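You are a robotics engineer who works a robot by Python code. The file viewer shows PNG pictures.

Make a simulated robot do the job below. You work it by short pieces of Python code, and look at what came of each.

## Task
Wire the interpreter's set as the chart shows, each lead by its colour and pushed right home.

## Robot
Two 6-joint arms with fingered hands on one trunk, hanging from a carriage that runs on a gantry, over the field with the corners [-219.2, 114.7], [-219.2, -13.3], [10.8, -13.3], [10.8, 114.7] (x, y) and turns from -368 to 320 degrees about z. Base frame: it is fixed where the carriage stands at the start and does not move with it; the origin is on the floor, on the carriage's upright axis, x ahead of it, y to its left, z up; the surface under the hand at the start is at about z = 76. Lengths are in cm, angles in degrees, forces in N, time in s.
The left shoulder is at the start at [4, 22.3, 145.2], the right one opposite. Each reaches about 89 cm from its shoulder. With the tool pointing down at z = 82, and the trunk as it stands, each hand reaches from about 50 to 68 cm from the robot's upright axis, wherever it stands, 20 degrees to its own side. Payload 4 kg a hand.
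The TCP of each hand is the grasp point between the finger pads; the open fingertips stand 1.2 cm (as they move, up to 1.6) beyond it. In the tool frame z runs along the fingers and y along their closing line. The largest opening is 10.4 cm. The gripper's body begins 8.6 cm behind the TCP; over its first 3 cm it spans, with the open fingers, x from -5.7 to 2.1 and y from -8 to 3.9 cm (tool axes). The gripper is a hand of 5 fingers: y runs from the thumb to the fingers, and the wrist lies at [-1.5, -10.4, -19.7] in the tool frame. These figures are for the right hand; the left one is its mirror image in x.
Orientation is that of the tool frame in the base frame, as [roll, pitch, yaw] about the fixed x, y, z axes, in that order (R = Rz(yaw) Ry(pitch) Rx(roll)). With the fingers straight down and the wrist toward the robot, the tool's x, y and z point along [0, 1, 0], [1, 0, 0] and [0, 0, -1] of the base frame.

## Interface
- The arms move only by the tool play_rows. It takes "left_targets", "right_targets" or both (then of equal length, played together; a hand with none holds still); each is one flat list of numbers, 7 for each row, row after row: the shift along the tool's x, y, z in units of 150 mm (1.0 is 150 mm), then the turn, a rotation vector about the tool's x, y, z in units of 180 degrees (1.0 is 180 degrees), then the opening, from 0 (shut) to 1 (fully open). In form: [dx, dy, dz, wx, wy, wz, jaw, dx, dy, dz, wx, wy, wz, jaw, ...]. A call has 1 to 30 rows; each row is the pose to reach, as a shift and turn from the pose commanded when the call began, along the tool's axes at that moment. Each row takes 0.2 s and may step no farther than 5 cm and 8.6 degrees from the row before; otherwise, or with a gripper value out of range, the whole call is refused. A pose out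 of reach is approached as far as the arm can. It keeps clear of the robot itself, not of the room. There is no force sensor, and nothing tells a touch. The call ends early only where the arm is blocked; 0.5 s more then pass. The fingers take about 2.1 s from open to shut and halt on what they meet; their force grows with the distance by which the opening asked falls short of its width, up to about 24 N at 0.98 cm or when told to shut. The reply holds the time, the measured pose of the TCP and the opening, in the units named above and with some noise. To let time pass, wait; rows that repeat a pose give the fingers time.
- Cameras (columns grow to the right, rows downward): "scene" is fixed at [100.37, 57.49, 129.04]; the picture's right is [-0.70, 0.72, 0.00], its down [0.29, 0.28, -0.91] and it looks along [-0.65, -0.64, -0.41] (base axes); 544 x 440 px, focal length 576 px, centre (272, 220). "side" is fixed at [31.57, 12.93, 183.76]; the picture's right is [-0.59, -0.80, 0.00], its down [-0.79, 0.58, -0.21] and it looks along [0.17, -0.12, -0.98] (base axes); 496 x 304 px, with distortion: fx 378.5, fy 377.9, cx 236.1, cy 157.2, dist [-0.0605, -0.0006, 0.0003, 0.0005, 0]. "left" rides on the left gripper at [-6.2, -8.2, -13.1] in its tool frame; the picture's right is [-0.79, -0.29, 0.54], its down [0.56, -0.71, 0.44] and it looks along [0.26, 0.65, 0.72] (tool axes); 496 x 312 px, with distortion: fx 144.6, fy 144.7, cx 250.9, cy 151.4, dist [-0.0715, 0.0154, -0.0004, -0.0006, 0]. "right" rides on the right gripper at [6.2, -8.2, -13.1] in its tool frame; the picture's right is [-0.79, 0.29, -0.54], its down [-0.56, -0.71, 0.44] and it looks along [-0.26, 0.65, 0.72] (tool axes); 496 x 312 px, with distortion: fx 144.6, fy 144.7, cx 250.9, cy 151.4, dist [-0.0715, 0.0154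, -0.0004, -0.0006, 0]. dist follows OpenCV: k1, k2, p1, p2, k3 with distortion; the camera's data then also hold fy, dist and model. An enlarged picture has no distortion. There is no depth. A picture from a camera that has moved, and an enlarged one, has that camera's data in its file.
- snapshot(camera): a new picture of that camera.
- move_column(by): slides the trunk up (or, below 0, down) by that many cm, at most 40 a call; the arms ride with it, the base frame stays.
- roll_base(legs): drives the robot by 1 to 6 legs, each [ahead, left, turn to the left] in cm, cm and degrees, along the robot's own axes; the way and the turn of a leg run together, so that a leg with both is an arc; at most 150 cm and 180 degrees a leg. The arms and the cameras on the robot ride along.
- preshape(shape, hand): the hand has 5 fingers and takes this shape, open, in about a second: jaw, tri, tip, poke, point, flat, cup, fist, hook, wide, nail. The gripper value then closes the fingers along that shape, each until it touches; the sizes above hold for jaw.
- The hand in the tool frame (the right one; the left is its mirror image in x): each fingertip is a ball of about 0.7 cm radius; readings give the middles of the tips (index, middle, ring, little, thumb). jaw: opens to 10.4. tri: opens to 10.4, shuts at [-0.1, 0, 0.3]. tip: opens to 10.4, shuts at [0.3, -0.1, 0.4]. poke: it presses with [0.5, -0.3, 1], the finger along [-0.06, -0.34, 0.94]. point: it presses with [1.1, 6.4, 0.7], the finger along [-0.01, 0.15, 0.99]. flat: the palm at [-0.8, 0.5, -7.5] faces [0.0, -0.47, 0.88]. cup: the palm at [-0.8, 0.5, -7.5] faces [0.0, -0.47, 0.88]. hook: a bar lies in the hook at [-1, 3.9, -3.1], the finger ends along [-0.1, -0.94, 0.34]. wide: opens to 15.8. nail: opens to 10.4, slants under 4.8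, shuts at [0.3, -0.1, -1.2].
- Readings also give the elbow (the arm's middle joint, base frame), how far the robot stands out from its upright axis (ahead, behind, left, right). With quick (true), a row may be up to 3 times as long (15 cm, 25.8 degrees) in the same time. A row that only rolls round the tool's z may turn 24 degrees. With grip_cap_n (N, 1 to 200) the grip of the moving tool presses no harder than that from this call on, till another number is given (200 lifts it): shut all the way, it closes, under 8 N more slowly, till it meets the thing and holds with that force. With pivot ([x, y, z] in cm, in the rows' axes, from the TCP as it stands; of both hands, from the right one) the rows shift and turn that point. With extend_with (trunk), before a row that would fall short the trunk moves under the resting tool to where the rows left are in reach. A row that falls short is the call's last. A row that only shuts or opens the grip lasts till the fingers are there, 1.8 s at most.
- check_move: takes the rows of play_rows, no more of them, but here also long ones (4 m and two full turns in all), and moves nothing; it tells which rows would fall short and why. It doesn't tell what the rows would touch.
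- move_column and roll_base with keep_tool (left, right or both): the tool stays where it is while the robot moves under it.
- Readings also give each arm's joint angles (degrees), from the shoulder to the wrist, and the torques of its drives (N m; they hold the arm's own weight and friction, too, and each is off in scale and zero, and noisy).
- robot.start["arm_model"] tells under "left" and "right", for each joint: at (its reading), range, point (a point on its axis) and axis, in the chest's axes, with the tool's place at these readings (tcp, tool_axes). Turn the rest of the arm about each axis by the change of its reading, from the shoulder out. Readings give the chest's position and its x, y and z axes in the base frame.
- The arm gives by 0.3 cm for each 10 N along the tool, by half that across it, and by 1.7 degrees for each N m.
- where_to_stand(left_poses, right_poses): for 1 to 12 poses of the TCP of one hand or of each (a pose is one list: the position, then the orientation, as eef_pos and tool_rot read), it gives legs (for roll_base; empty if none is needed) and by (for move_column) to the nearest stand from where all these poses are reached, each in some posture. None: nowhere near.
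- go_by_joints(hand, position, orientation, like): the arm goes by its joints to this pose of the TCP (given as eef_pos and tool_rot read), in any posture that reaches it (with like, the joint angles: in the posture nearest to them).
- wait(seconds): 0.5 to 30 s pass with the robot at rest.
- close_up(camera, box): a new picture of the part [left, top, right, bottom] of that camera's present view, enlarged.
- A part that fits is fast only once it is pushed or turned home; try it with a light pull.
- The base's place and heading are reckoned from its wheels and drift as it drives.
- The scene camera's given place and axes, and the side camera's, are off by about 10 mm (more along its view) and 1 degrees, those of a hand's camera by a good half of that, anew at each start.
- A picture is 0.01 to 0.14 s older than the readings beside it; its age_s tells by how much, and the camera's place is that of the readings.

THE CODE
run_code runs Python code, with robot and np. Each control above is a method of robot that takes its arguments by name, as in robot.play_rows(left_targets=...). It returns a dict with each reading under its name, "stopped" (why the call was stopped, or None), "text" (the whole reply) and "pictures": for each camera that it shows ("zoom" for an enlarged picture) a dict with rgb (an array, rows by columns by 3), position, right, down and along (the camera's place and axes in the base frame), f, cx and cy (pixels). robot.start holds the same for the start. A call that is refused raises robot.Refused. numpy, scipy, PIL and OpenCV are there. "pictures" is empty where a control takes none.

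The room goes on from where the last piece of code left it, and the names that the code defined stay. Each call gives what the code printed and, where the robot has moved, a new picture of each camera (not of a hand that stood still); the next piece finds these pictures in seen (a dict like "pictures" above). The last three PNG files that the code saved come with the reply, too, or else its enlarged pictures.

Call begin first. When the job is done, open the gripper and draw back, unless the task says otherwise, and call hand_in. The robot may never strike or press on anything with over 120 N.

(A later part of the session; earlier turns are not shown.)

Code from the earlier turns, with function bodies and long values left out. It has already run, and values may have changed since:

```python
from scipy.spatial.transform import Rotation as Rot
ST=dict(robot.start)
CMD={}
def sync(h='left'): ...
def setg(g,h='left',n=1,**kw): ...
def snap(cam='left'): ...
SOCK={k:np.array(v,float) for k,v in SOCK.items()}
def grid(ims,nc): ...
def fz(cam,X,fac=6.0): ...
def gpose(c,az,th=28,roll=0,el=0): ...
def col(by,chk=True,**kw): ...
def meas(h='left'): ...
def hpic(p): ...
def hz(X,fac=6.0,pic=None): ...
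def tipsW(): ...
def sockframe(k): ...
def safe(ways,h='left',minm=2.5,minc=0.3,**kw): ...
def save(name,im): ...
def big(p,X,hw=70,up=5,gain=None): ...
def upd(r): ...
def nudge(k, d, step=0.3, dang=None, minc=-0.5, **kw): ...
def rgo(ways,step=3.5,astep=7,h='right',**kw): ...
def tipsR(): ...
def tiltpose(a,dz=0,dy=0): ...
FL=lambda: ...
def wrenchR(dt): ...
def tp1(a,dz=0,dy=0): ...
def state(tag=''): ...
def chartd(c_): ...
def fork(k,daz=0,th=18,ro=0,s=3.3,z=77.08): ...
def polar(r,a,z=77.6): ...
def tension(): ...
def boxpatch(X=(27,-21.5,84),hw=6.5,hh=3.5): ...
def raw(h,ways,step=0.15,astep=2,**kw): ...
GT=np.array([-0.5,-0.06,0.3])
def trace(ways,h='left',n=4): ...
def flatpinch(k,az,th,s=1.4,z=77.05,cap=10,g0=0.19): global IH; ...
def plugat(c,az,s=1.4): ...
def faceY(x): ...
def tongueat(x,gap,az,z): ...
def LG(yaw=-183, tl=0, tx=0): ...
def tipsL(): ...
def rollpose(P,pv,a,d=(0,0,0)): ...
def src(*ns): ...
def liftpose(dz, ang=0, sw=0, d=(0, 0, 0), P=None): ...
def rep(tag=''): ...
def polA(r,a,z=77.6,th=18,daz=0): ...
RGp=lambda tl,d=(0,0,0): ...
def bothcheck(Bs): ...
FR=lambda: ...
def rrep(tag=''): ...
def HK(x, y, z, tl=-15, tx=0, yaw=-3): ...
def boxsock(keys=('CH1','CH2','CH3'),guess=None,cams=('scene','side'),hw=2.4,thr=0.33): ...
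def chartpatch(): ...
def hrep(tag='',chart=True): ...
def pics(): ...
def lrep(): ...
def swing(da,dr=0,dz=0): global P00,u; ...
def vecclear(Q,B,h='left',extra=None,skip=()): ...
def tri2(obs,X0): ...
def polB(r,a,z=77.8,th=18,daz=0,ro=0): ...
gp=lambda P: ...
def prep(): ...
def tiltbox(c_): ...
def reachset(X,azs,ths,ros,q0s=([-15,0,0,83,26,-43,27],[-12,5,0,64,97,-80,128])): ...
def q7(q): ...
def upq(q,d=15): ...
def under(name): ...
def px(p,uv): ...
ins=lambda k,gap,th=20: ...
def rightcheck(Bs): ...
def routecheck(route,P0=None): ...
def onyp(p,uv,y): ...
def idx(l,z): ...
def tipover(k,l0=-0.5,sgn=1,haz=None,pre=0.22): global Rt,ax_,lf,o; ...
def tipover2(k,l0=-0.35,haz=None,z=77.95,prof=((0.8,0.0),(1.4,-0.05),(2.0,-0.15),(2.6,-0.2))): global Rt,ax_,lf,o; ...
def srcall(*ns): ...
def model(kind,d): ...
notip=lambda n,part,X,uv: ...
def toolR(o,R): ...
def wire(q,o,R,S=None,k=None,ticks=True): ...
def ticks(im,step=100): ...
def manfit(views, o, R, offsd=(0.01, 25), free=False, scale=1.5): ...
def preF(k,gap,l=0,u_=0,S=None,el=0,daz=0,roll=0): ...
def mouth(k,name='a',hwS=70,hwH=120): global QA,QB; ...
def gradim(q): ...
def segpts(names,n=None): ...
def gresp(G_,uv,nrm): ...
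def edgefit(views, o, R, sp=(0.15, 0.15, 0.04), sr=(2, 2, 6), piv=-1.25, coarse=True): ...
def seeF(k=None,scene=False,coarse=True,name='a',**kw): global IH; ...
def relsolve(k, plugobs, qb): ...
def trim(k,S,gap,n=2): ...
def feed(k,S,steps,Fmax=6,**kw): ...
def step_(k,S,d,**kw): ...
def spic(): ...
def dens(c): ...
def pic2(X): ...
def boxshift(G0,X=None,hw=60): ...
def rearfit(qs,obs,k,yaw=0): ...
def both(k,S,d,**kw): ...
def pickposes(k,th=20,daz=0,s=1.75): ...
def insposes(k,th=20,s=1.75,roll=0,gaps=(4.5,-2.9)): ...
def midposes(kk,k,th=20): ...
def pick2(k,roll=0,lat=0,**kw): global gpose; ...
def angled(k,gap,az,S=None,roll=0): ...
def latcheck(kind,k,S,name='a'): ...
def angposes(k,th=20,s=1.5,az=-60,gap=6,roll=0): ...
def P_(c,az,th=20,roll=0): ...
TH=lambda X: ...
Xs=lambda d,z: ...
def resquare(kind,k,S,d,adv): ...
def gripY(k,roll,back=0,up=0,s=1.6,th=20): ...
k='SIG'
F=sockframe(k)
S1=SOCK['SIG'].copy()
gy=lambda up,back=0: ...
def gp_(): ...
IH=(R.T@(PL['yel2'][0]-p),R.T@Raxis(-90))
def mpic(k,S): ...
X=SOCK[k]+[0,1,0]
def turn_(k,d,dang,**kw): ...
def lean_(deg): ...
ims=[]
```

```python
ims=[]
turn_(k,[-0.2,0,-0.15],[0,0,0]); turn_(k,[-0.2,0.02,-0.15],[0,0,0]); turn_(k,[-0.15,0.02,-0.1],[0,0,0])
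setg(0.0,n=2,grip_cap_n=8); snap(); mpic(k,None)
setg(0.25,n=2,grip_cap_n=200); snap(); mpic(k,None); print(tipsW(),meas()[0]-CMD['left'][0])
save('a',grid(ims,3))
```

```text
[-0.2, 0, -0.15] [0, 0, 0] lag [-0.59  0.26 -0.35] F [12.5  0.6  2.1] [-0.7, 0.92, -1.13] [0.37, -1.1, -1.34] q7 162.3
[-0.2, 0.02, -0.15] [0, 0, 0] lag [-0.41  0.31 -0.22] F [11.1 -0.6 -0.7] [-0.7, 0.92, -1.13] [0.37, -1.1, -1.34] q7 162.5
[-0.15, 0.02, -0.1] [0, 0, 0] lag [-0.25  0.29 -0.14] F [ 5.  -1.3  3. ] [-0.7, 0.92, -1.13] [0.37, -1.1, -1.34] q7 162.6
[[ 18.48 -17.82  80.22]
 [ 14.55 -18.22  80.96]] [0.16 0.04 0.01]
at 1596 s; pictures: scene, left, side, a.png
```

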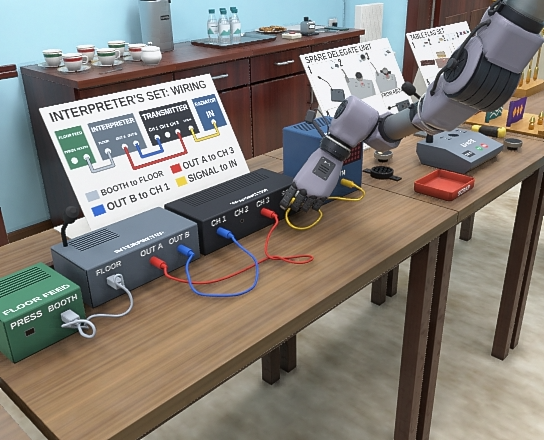

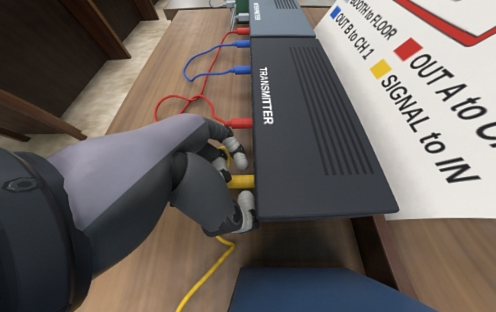

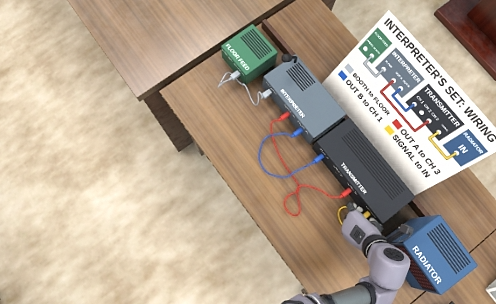

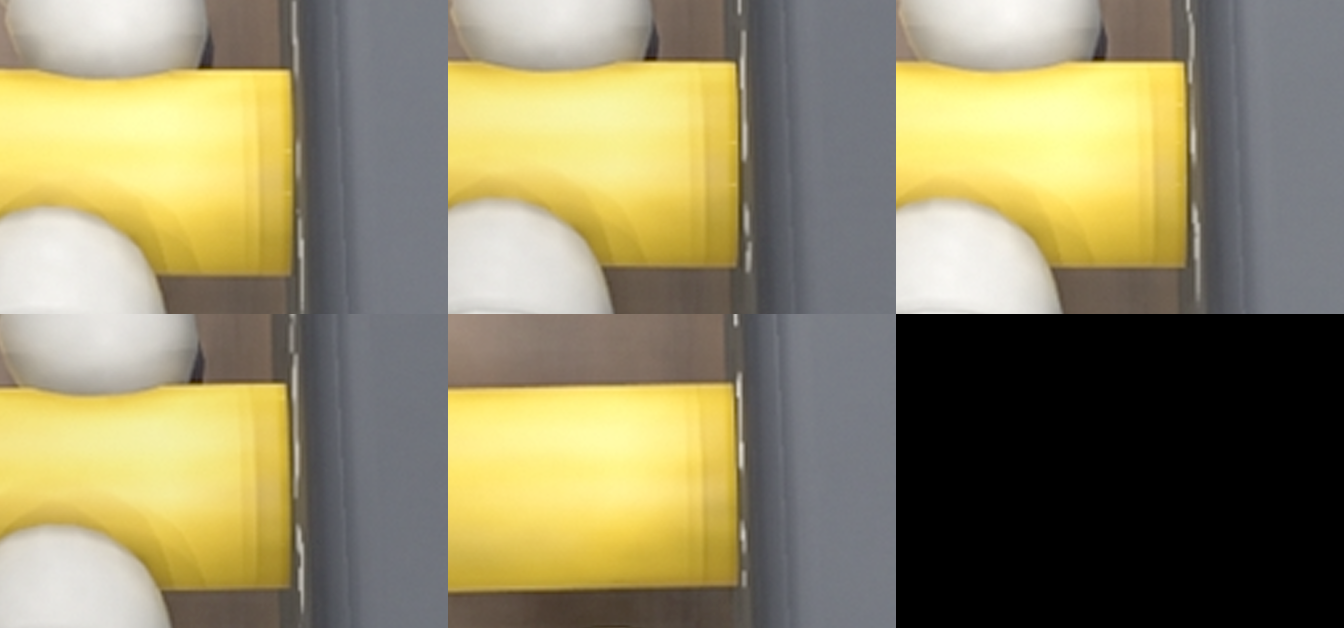

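```python
p,R=CMD['left']; raw('left',[(p+[0,0.35,0.3],R),(p+[0.2,0.6,2.4],R)],step=0.5); snap()
safe([gripY('SIG',-8,2.2,4.0)],step=0.8,astep=3,minc=0.3); ims=[]
for off in (0.5,0.25,0.05):
    P=hpic(snap()); d_=-(F[:,0]@(P['position']-SOCK[k])); nudge(k,[d_-off,0,0],step=1.0,minc=1.0)
    ims.append(big(hz(SOCK[k]),SOCK[k],60,5,0.7)['rgb'])
ims+=[big(hz(SOCK[k_]),SOCK[k_],60,5,0.7)['rgb'] for k_ in ('CH3','CH1','OUTB')]
save('a',grid(ims,3))
```

```text
sim: margin 14.8 err 0.0 q [  2.  27.  70.  -0. -84. 149.] clear (2.5, 'thumb', 'trans')
sim: margin 23.0 err 0.0 q [  1.  27.  70.  -0. -84. 149.] clear (3.6, 'thumb', 'rad')
sim: margin 23.2 err 0.0 q [  2.  27.  70.  -0. -84. 149.] clear (3.5, 'thumb', 'rad')
sim: margin 23.4 err 0.01 q [  2.  27.  69.  -0. -84. 149.] clear (3.4, 'thumb', 'rad')
at 1600 s; pictures: scene, left, side, a.png
```

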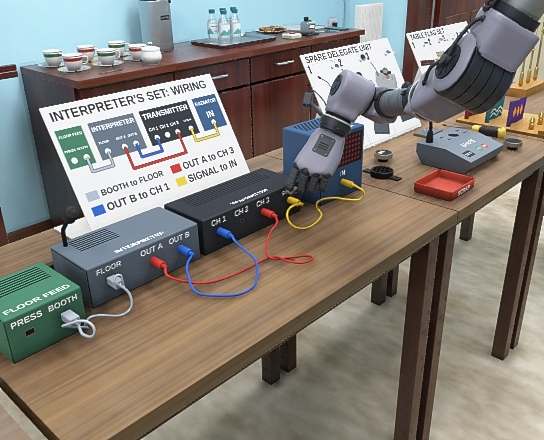

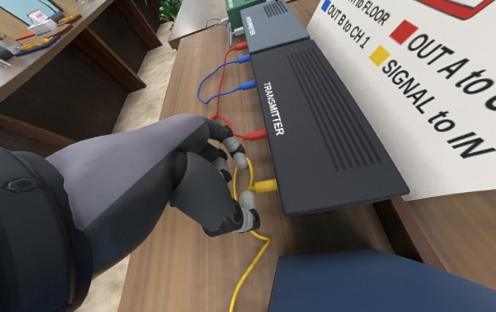

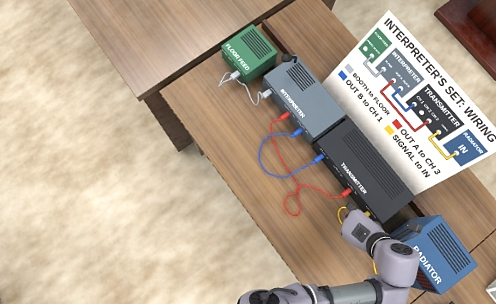

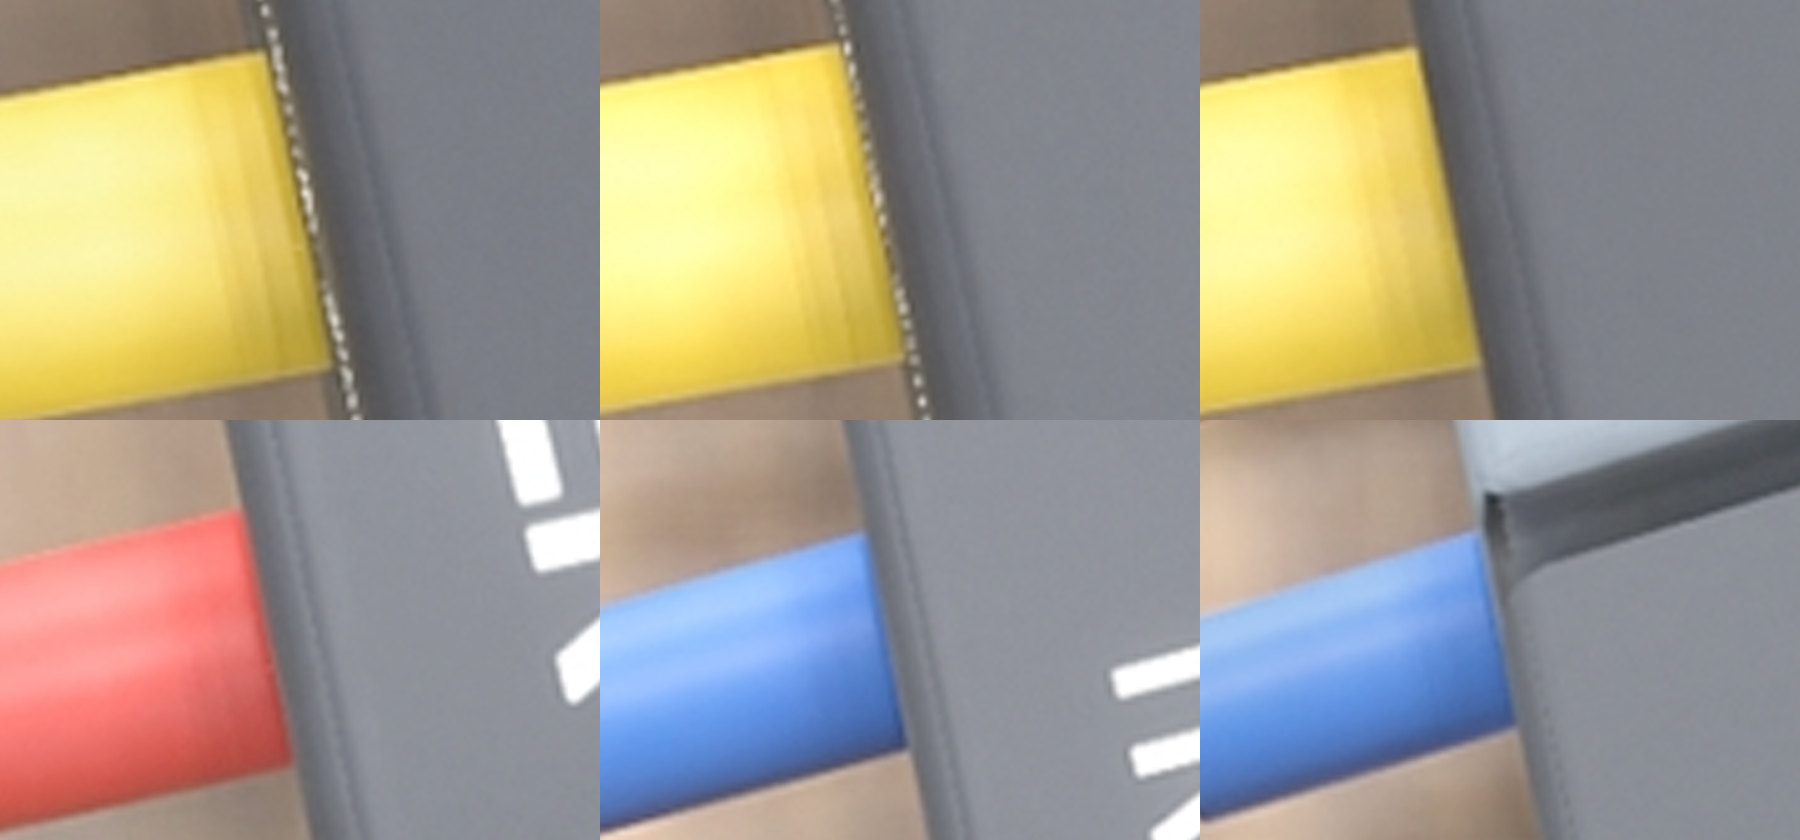

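```python
nudge(k,[-0.25,0,0],step=1.0,minc=1.0); upd(robot.wait(seconds=15)); snap()
ims=[big(hz(SOCK[k]),SOCK[k],60,5,0.7)['rgb']]
nudge(k,[-5,0,1.0],step=1.5,minc=1.5); k='IN'; F=sockframe(k)
safe([gpose([8,-8,86],-93,20,-12),gripY('IN',-14,5.0,4.8)],minc=2)
for off in (0.6,0.3):
    P=hpic(snap()); d_=-(F[:,0]@(P['position']-SOCK[k])); nudge(k,[d_-off,0,0],step=1.0,minc=1.5)
    ims.append(big(hz(SOCK[k]),SOCK[k],60,5,0.7)['rgb'])
save('a',grid(ims,3))
```

```text
sim: margin 23.2 err 0.0 q [  2.  27.  70.  -0. -84. 149.] clear (3.5, 'thumb', 'rad')
sim: margin 18.8 err 0.0 q [ -8.  27.  84.   0. -89. 153.] clear (5.0, 'thumb', 'rad')
sim: margin 19.6 err 0.0 q [  6.  11.  78. -12. -91. 149.] clear (5.6, 'thumb', 'rad')
sim: margin 22.4 err 0.0 q [ 10.  12.  72. -11. -89. 148.] clear (2.9, 'thumb', 'rad')
sim: margin 22.6 err 0.0 q [ 11.  13.  71. -11. -89. 148.] clear (2.6, 'thumb', 'rad')
at 1620 s; pictures: scene, left, side, a.png
```

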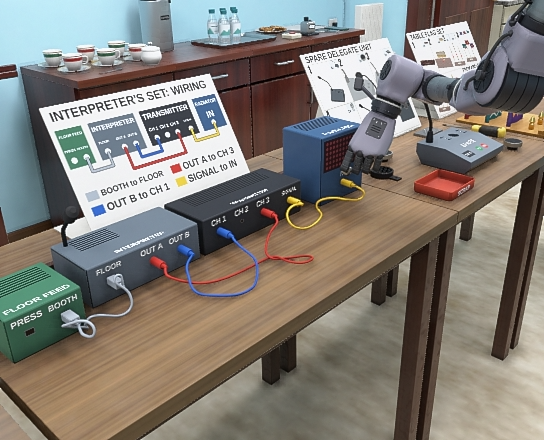

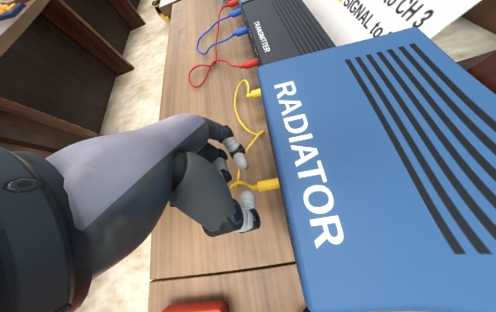

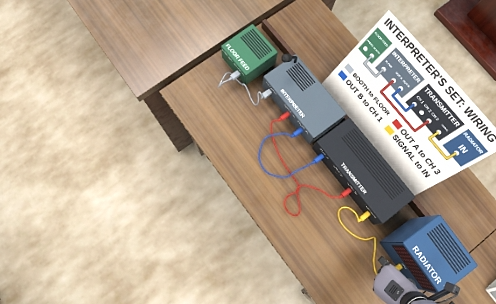

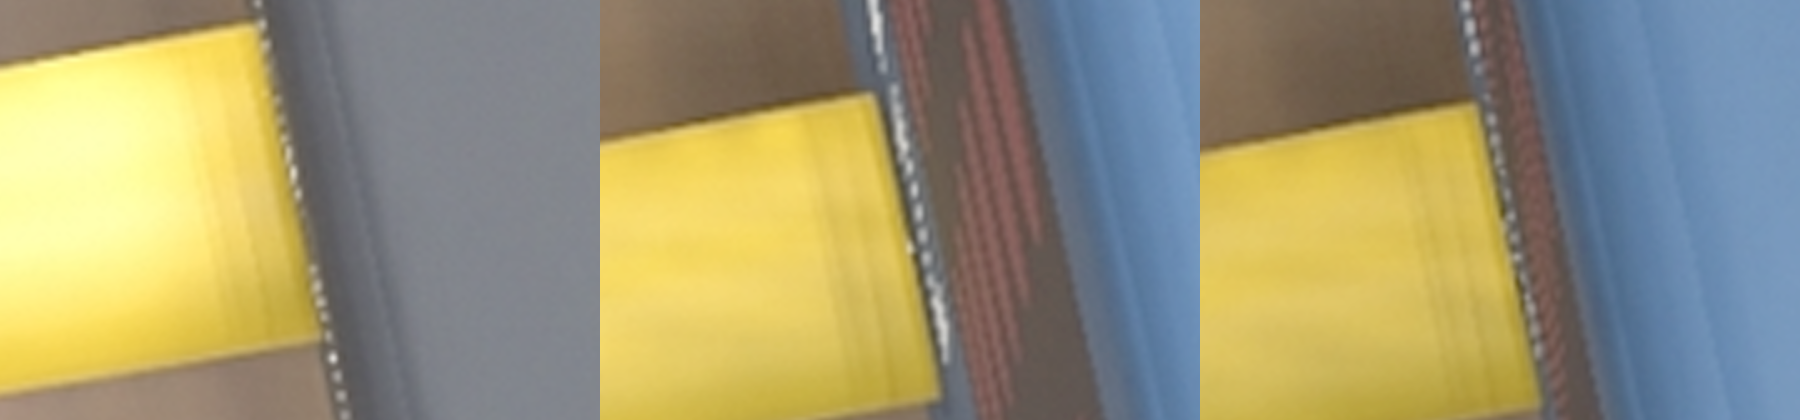

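```python
r=nudge('IN',[-6,0,2],step=1.5,minc=1.5)
print(r if not isinstance(r,dict) else r.get('text','')[:1200])
```

```text
sim: margin 18.5 err 0.0 q [  1.  10.  87. -13. -96. 149.] clear (4.6, 'thumb', 'rad')
None
at 1622 s; pictures: scene, left, side
```

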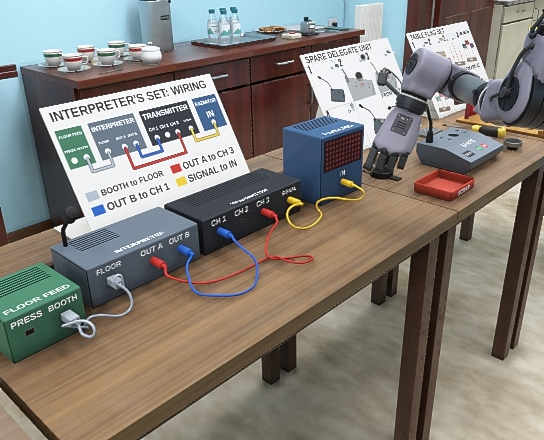

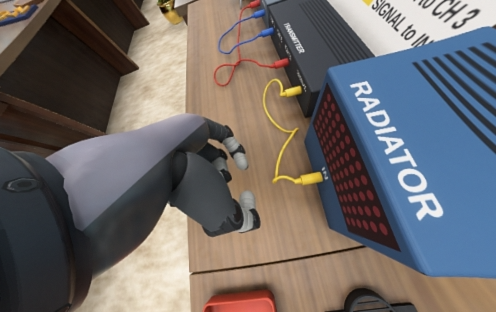

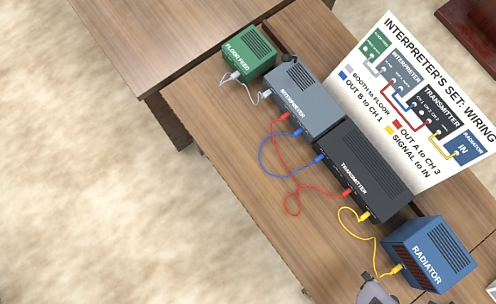

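```python
r=nudge('IN',[-2,0,5],step=1.5,minc=1.5)
w=robot.wait(seconds=0.5)
print(w['text'][:2500])
```

```text
sim: margin 9.0 err 0.0 q [  -2.    9.  100.  -14. -106.  147.] clear (9.6, 'thumb', 'rad')
clock: 1623.4
left_eef_pos: [0.8, -5.7, 90.52]
left_tool_rot: [-162.2, 15.7, 106.7]
left_finger_gap: 2.77
left_shape: nail
left_fingertips: [[-0.8, 1.89, -1.22], [1.0, -0.42, -4.73], [2.66, -0.81, -5.52], [4.17, -0.88, -6.2], [-0.06, -2.14, -1.3]]
left_joint angles: [-1.8, 9.6, 0.0, 99.7, -14.1, -106.0, 147.1]
left_joint torques: [7.3, 5.05, -0.75, 6.15, -1.74, -0.05, -0.15]
left_elbow: [10.87, 26.96, 107.29]
right_eef_pos: [-78.57, 16.56, 157.94]
right_tool_rot: [-54.4, 75.4, 158.4]
right_finger_gap: 4.0
right_shape: hook
right_fingertips: [[0.9, 3.36, -1.6], [-0.98, 3.7, -1.1], [-2.92, 3.1, -1.58], [-4.78, 2.08, -3.14], [4.87, 4.78, -4.11]]
right_joint angles: [66.5, 14.8, 0.0, 94.5, 36.1, -72.1, -110.4]
right_joint torques: [19.84, 1.32, -0.65, 3.54, -0.1, 1.04, 0.17]
right_elbow: [-53.52, 43.21, 130.83]
trunk travel left (down, up): [-58.7, 21.3]
robot x, y, heading: [-6.49, 49.94, -131.0]
stands out: [73.9, 9.4, 46.7, 41.8]
chest position: [-6.07, 49.96, 141.58]
chest axes: [[-0.656, -0.7548, 0.0], [0.7548, -0.656, 0.0], [0.0, 0.0, 1.0]]
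at 1623 s; pictures: scene, left, side
```

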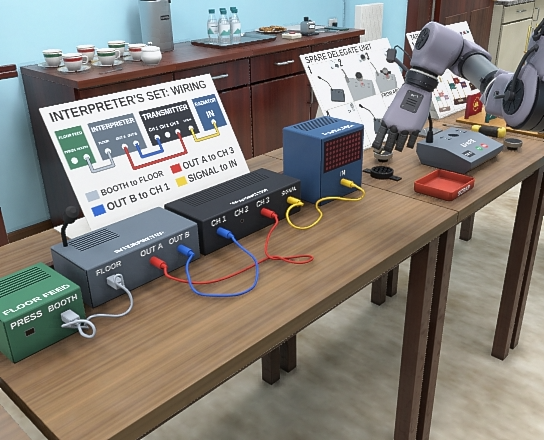

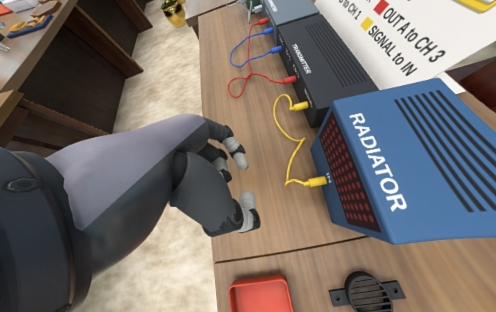

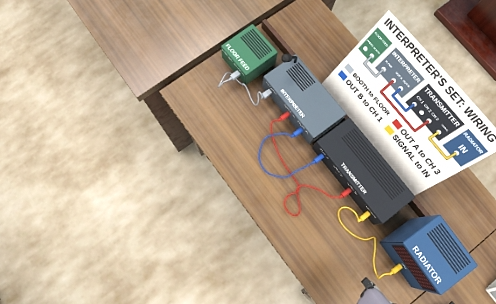

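```python
col(16,False); snap(); sync('left'); sync('right')
setg(1.0,n=2,grip_cap_n=200)
setg(1.0,h='right',n=2)
w=robot.wait(seconds=10)
print(w['text'][:1500])
from PIL import Image
a=robot.start['pictures']['scene']['rgb']; b=robot.snapshot(camera='scene')['pictures']['scene']['rgb']
c=robot.start['pictures']['side']['rgb']; d=robot.snapshot(camera='side')['pictures']['side']['rgb']
Image.fromarray(np.hstack([a,b]).astype(np.uint8)).resize((544*2*3//2,440*3//2),Image.LANCZOS).save('cmp_scene.png')
Image.fromarray(np.hstack([c,d]).astype(np.uint8)).resize((496*2*3//2,304*3//2),Image.LANCZOS).save('cmp_side.png')
```

```text
clock: 1641.8
left_eef_pos: [0.75, -5.65, 106.43]
left_tool_rot: [-162.2, 15.8, 106.9]
left_finger_gap: 9.73
left_shape: nail
left_fingertips: [[-1.07, 5.73, 0.34], [1.0, -0.42, -4.73], [2.66, -0.81, -5.52], [4.17, -0.88, -6.2], [0.04, -5.98, 0.16]]
left_joint angles: [-1.8, 9.7, 0.0, 99.9, -14.0, -106.2, 147.1]
left_joint torques: [7.75, 4.83, -0.18, 5.51, -1.76, -0.06, -0.15]
left_elbow: [11.06, 26.87, 123.24]
right_eef_pos: [-78.69, 16.57, 174.01]
right_tool_rot: [-54.4, 75.4, 158.4]
right_finger_gap: 4.0
right_shape: hook
right_fingertips: [[0.9, 3.36, -1.6], [-0.98, 3.7, -1.1], [-2.92, 3.1, -1.58], [-4.78, 2.08, -3.14], [4.87, 4.78, -4.11]]
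right_joint angles: [66.7, 14.8, 0.0, 94.4, 36.1, -72.1, -110.4]
right_joint torques: [19.86, 1.66, -0.59, 3.57, -0.1, 1.06, 0.17]
right_elbow: [-53.17, 43.4, 146.92]
trunk travel left (down, up): [-74.7, 5.3]
robot x, y, heading: [-6.49, 49.94, -131.0]
stands out: [73.9, 9.4, 47.1, 41.8]
chest position: [-6.21, 49.97, 157.4]
chest axes: [[-0.656, -0.7548, 0.0], [0.7548, -0.656, 0.0], [0.0, 0.0, 1.0]]
at 1642 s; pictures: scene, right, left, side, cmp_scene.png, cmp_side.png
```

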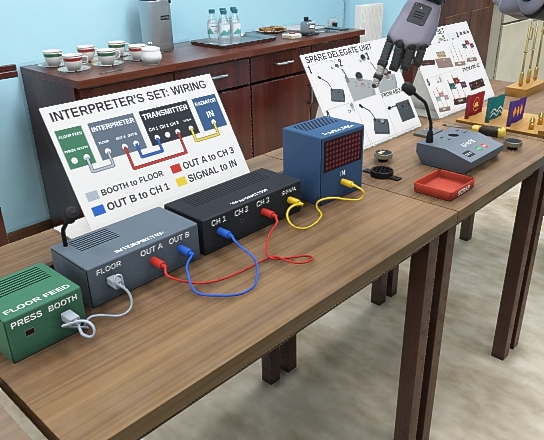

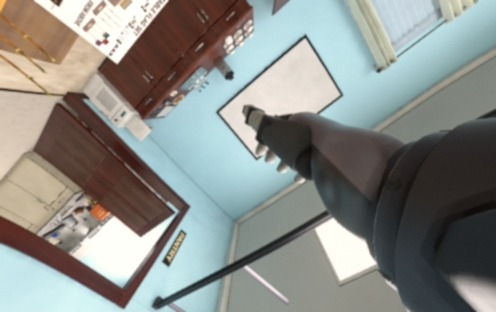

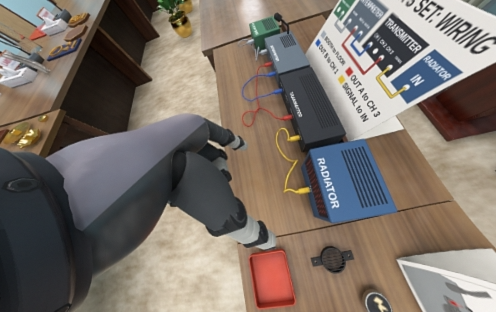

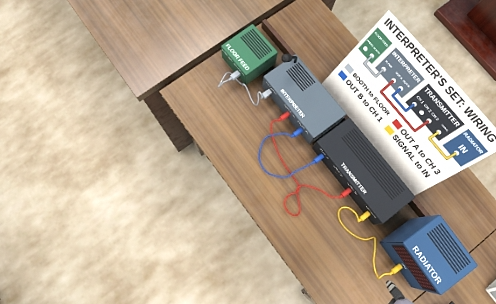

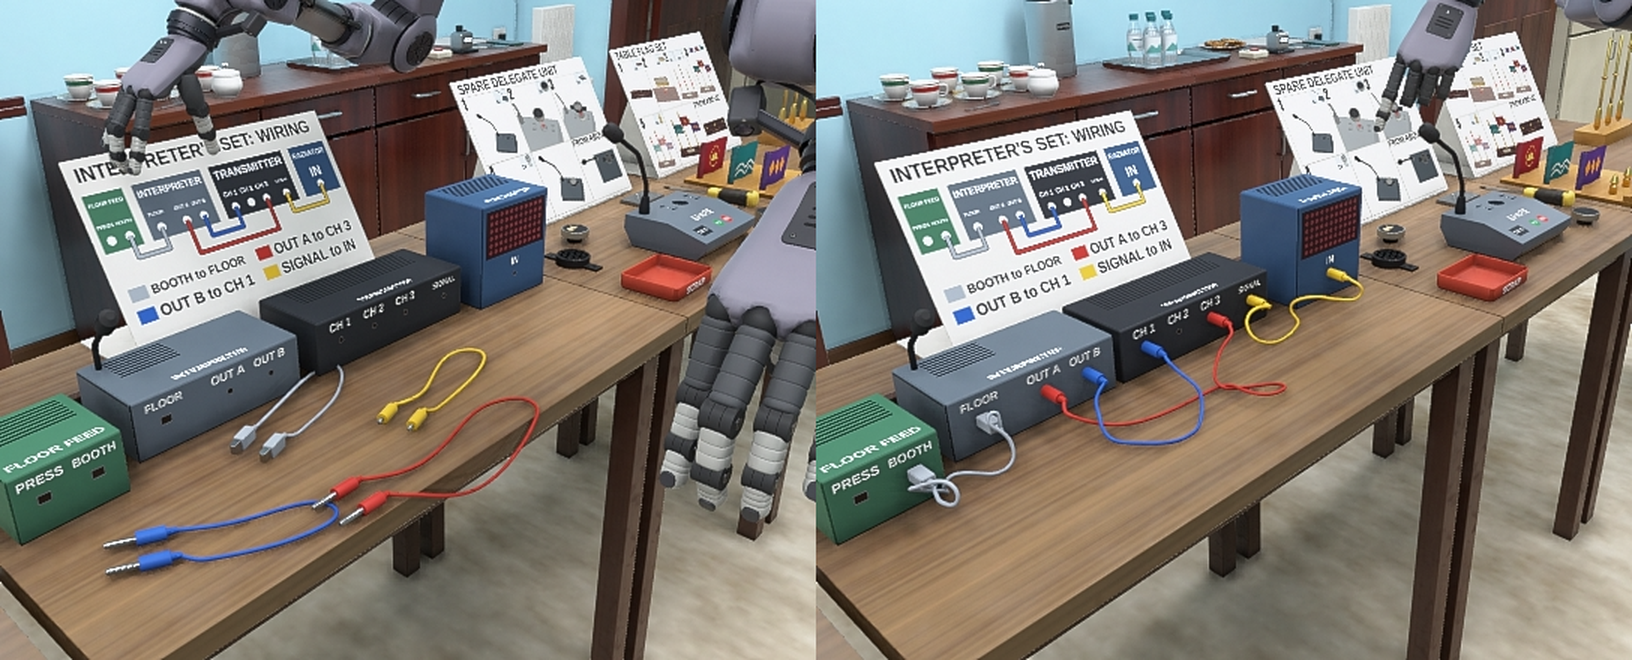

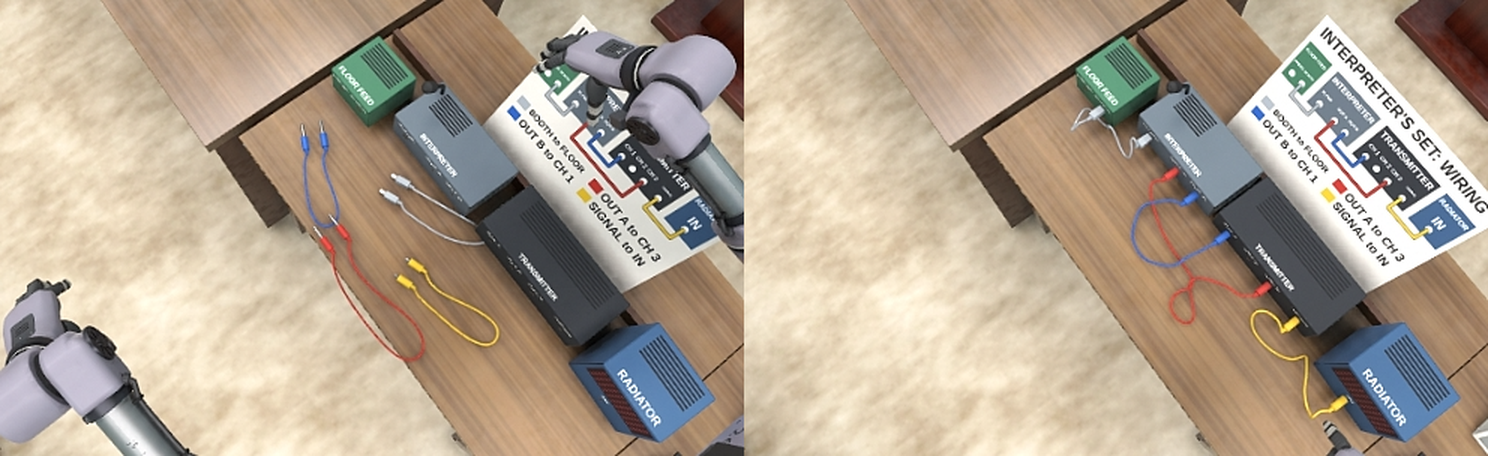

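Request:
hand_in()

```text
Handed in.
```

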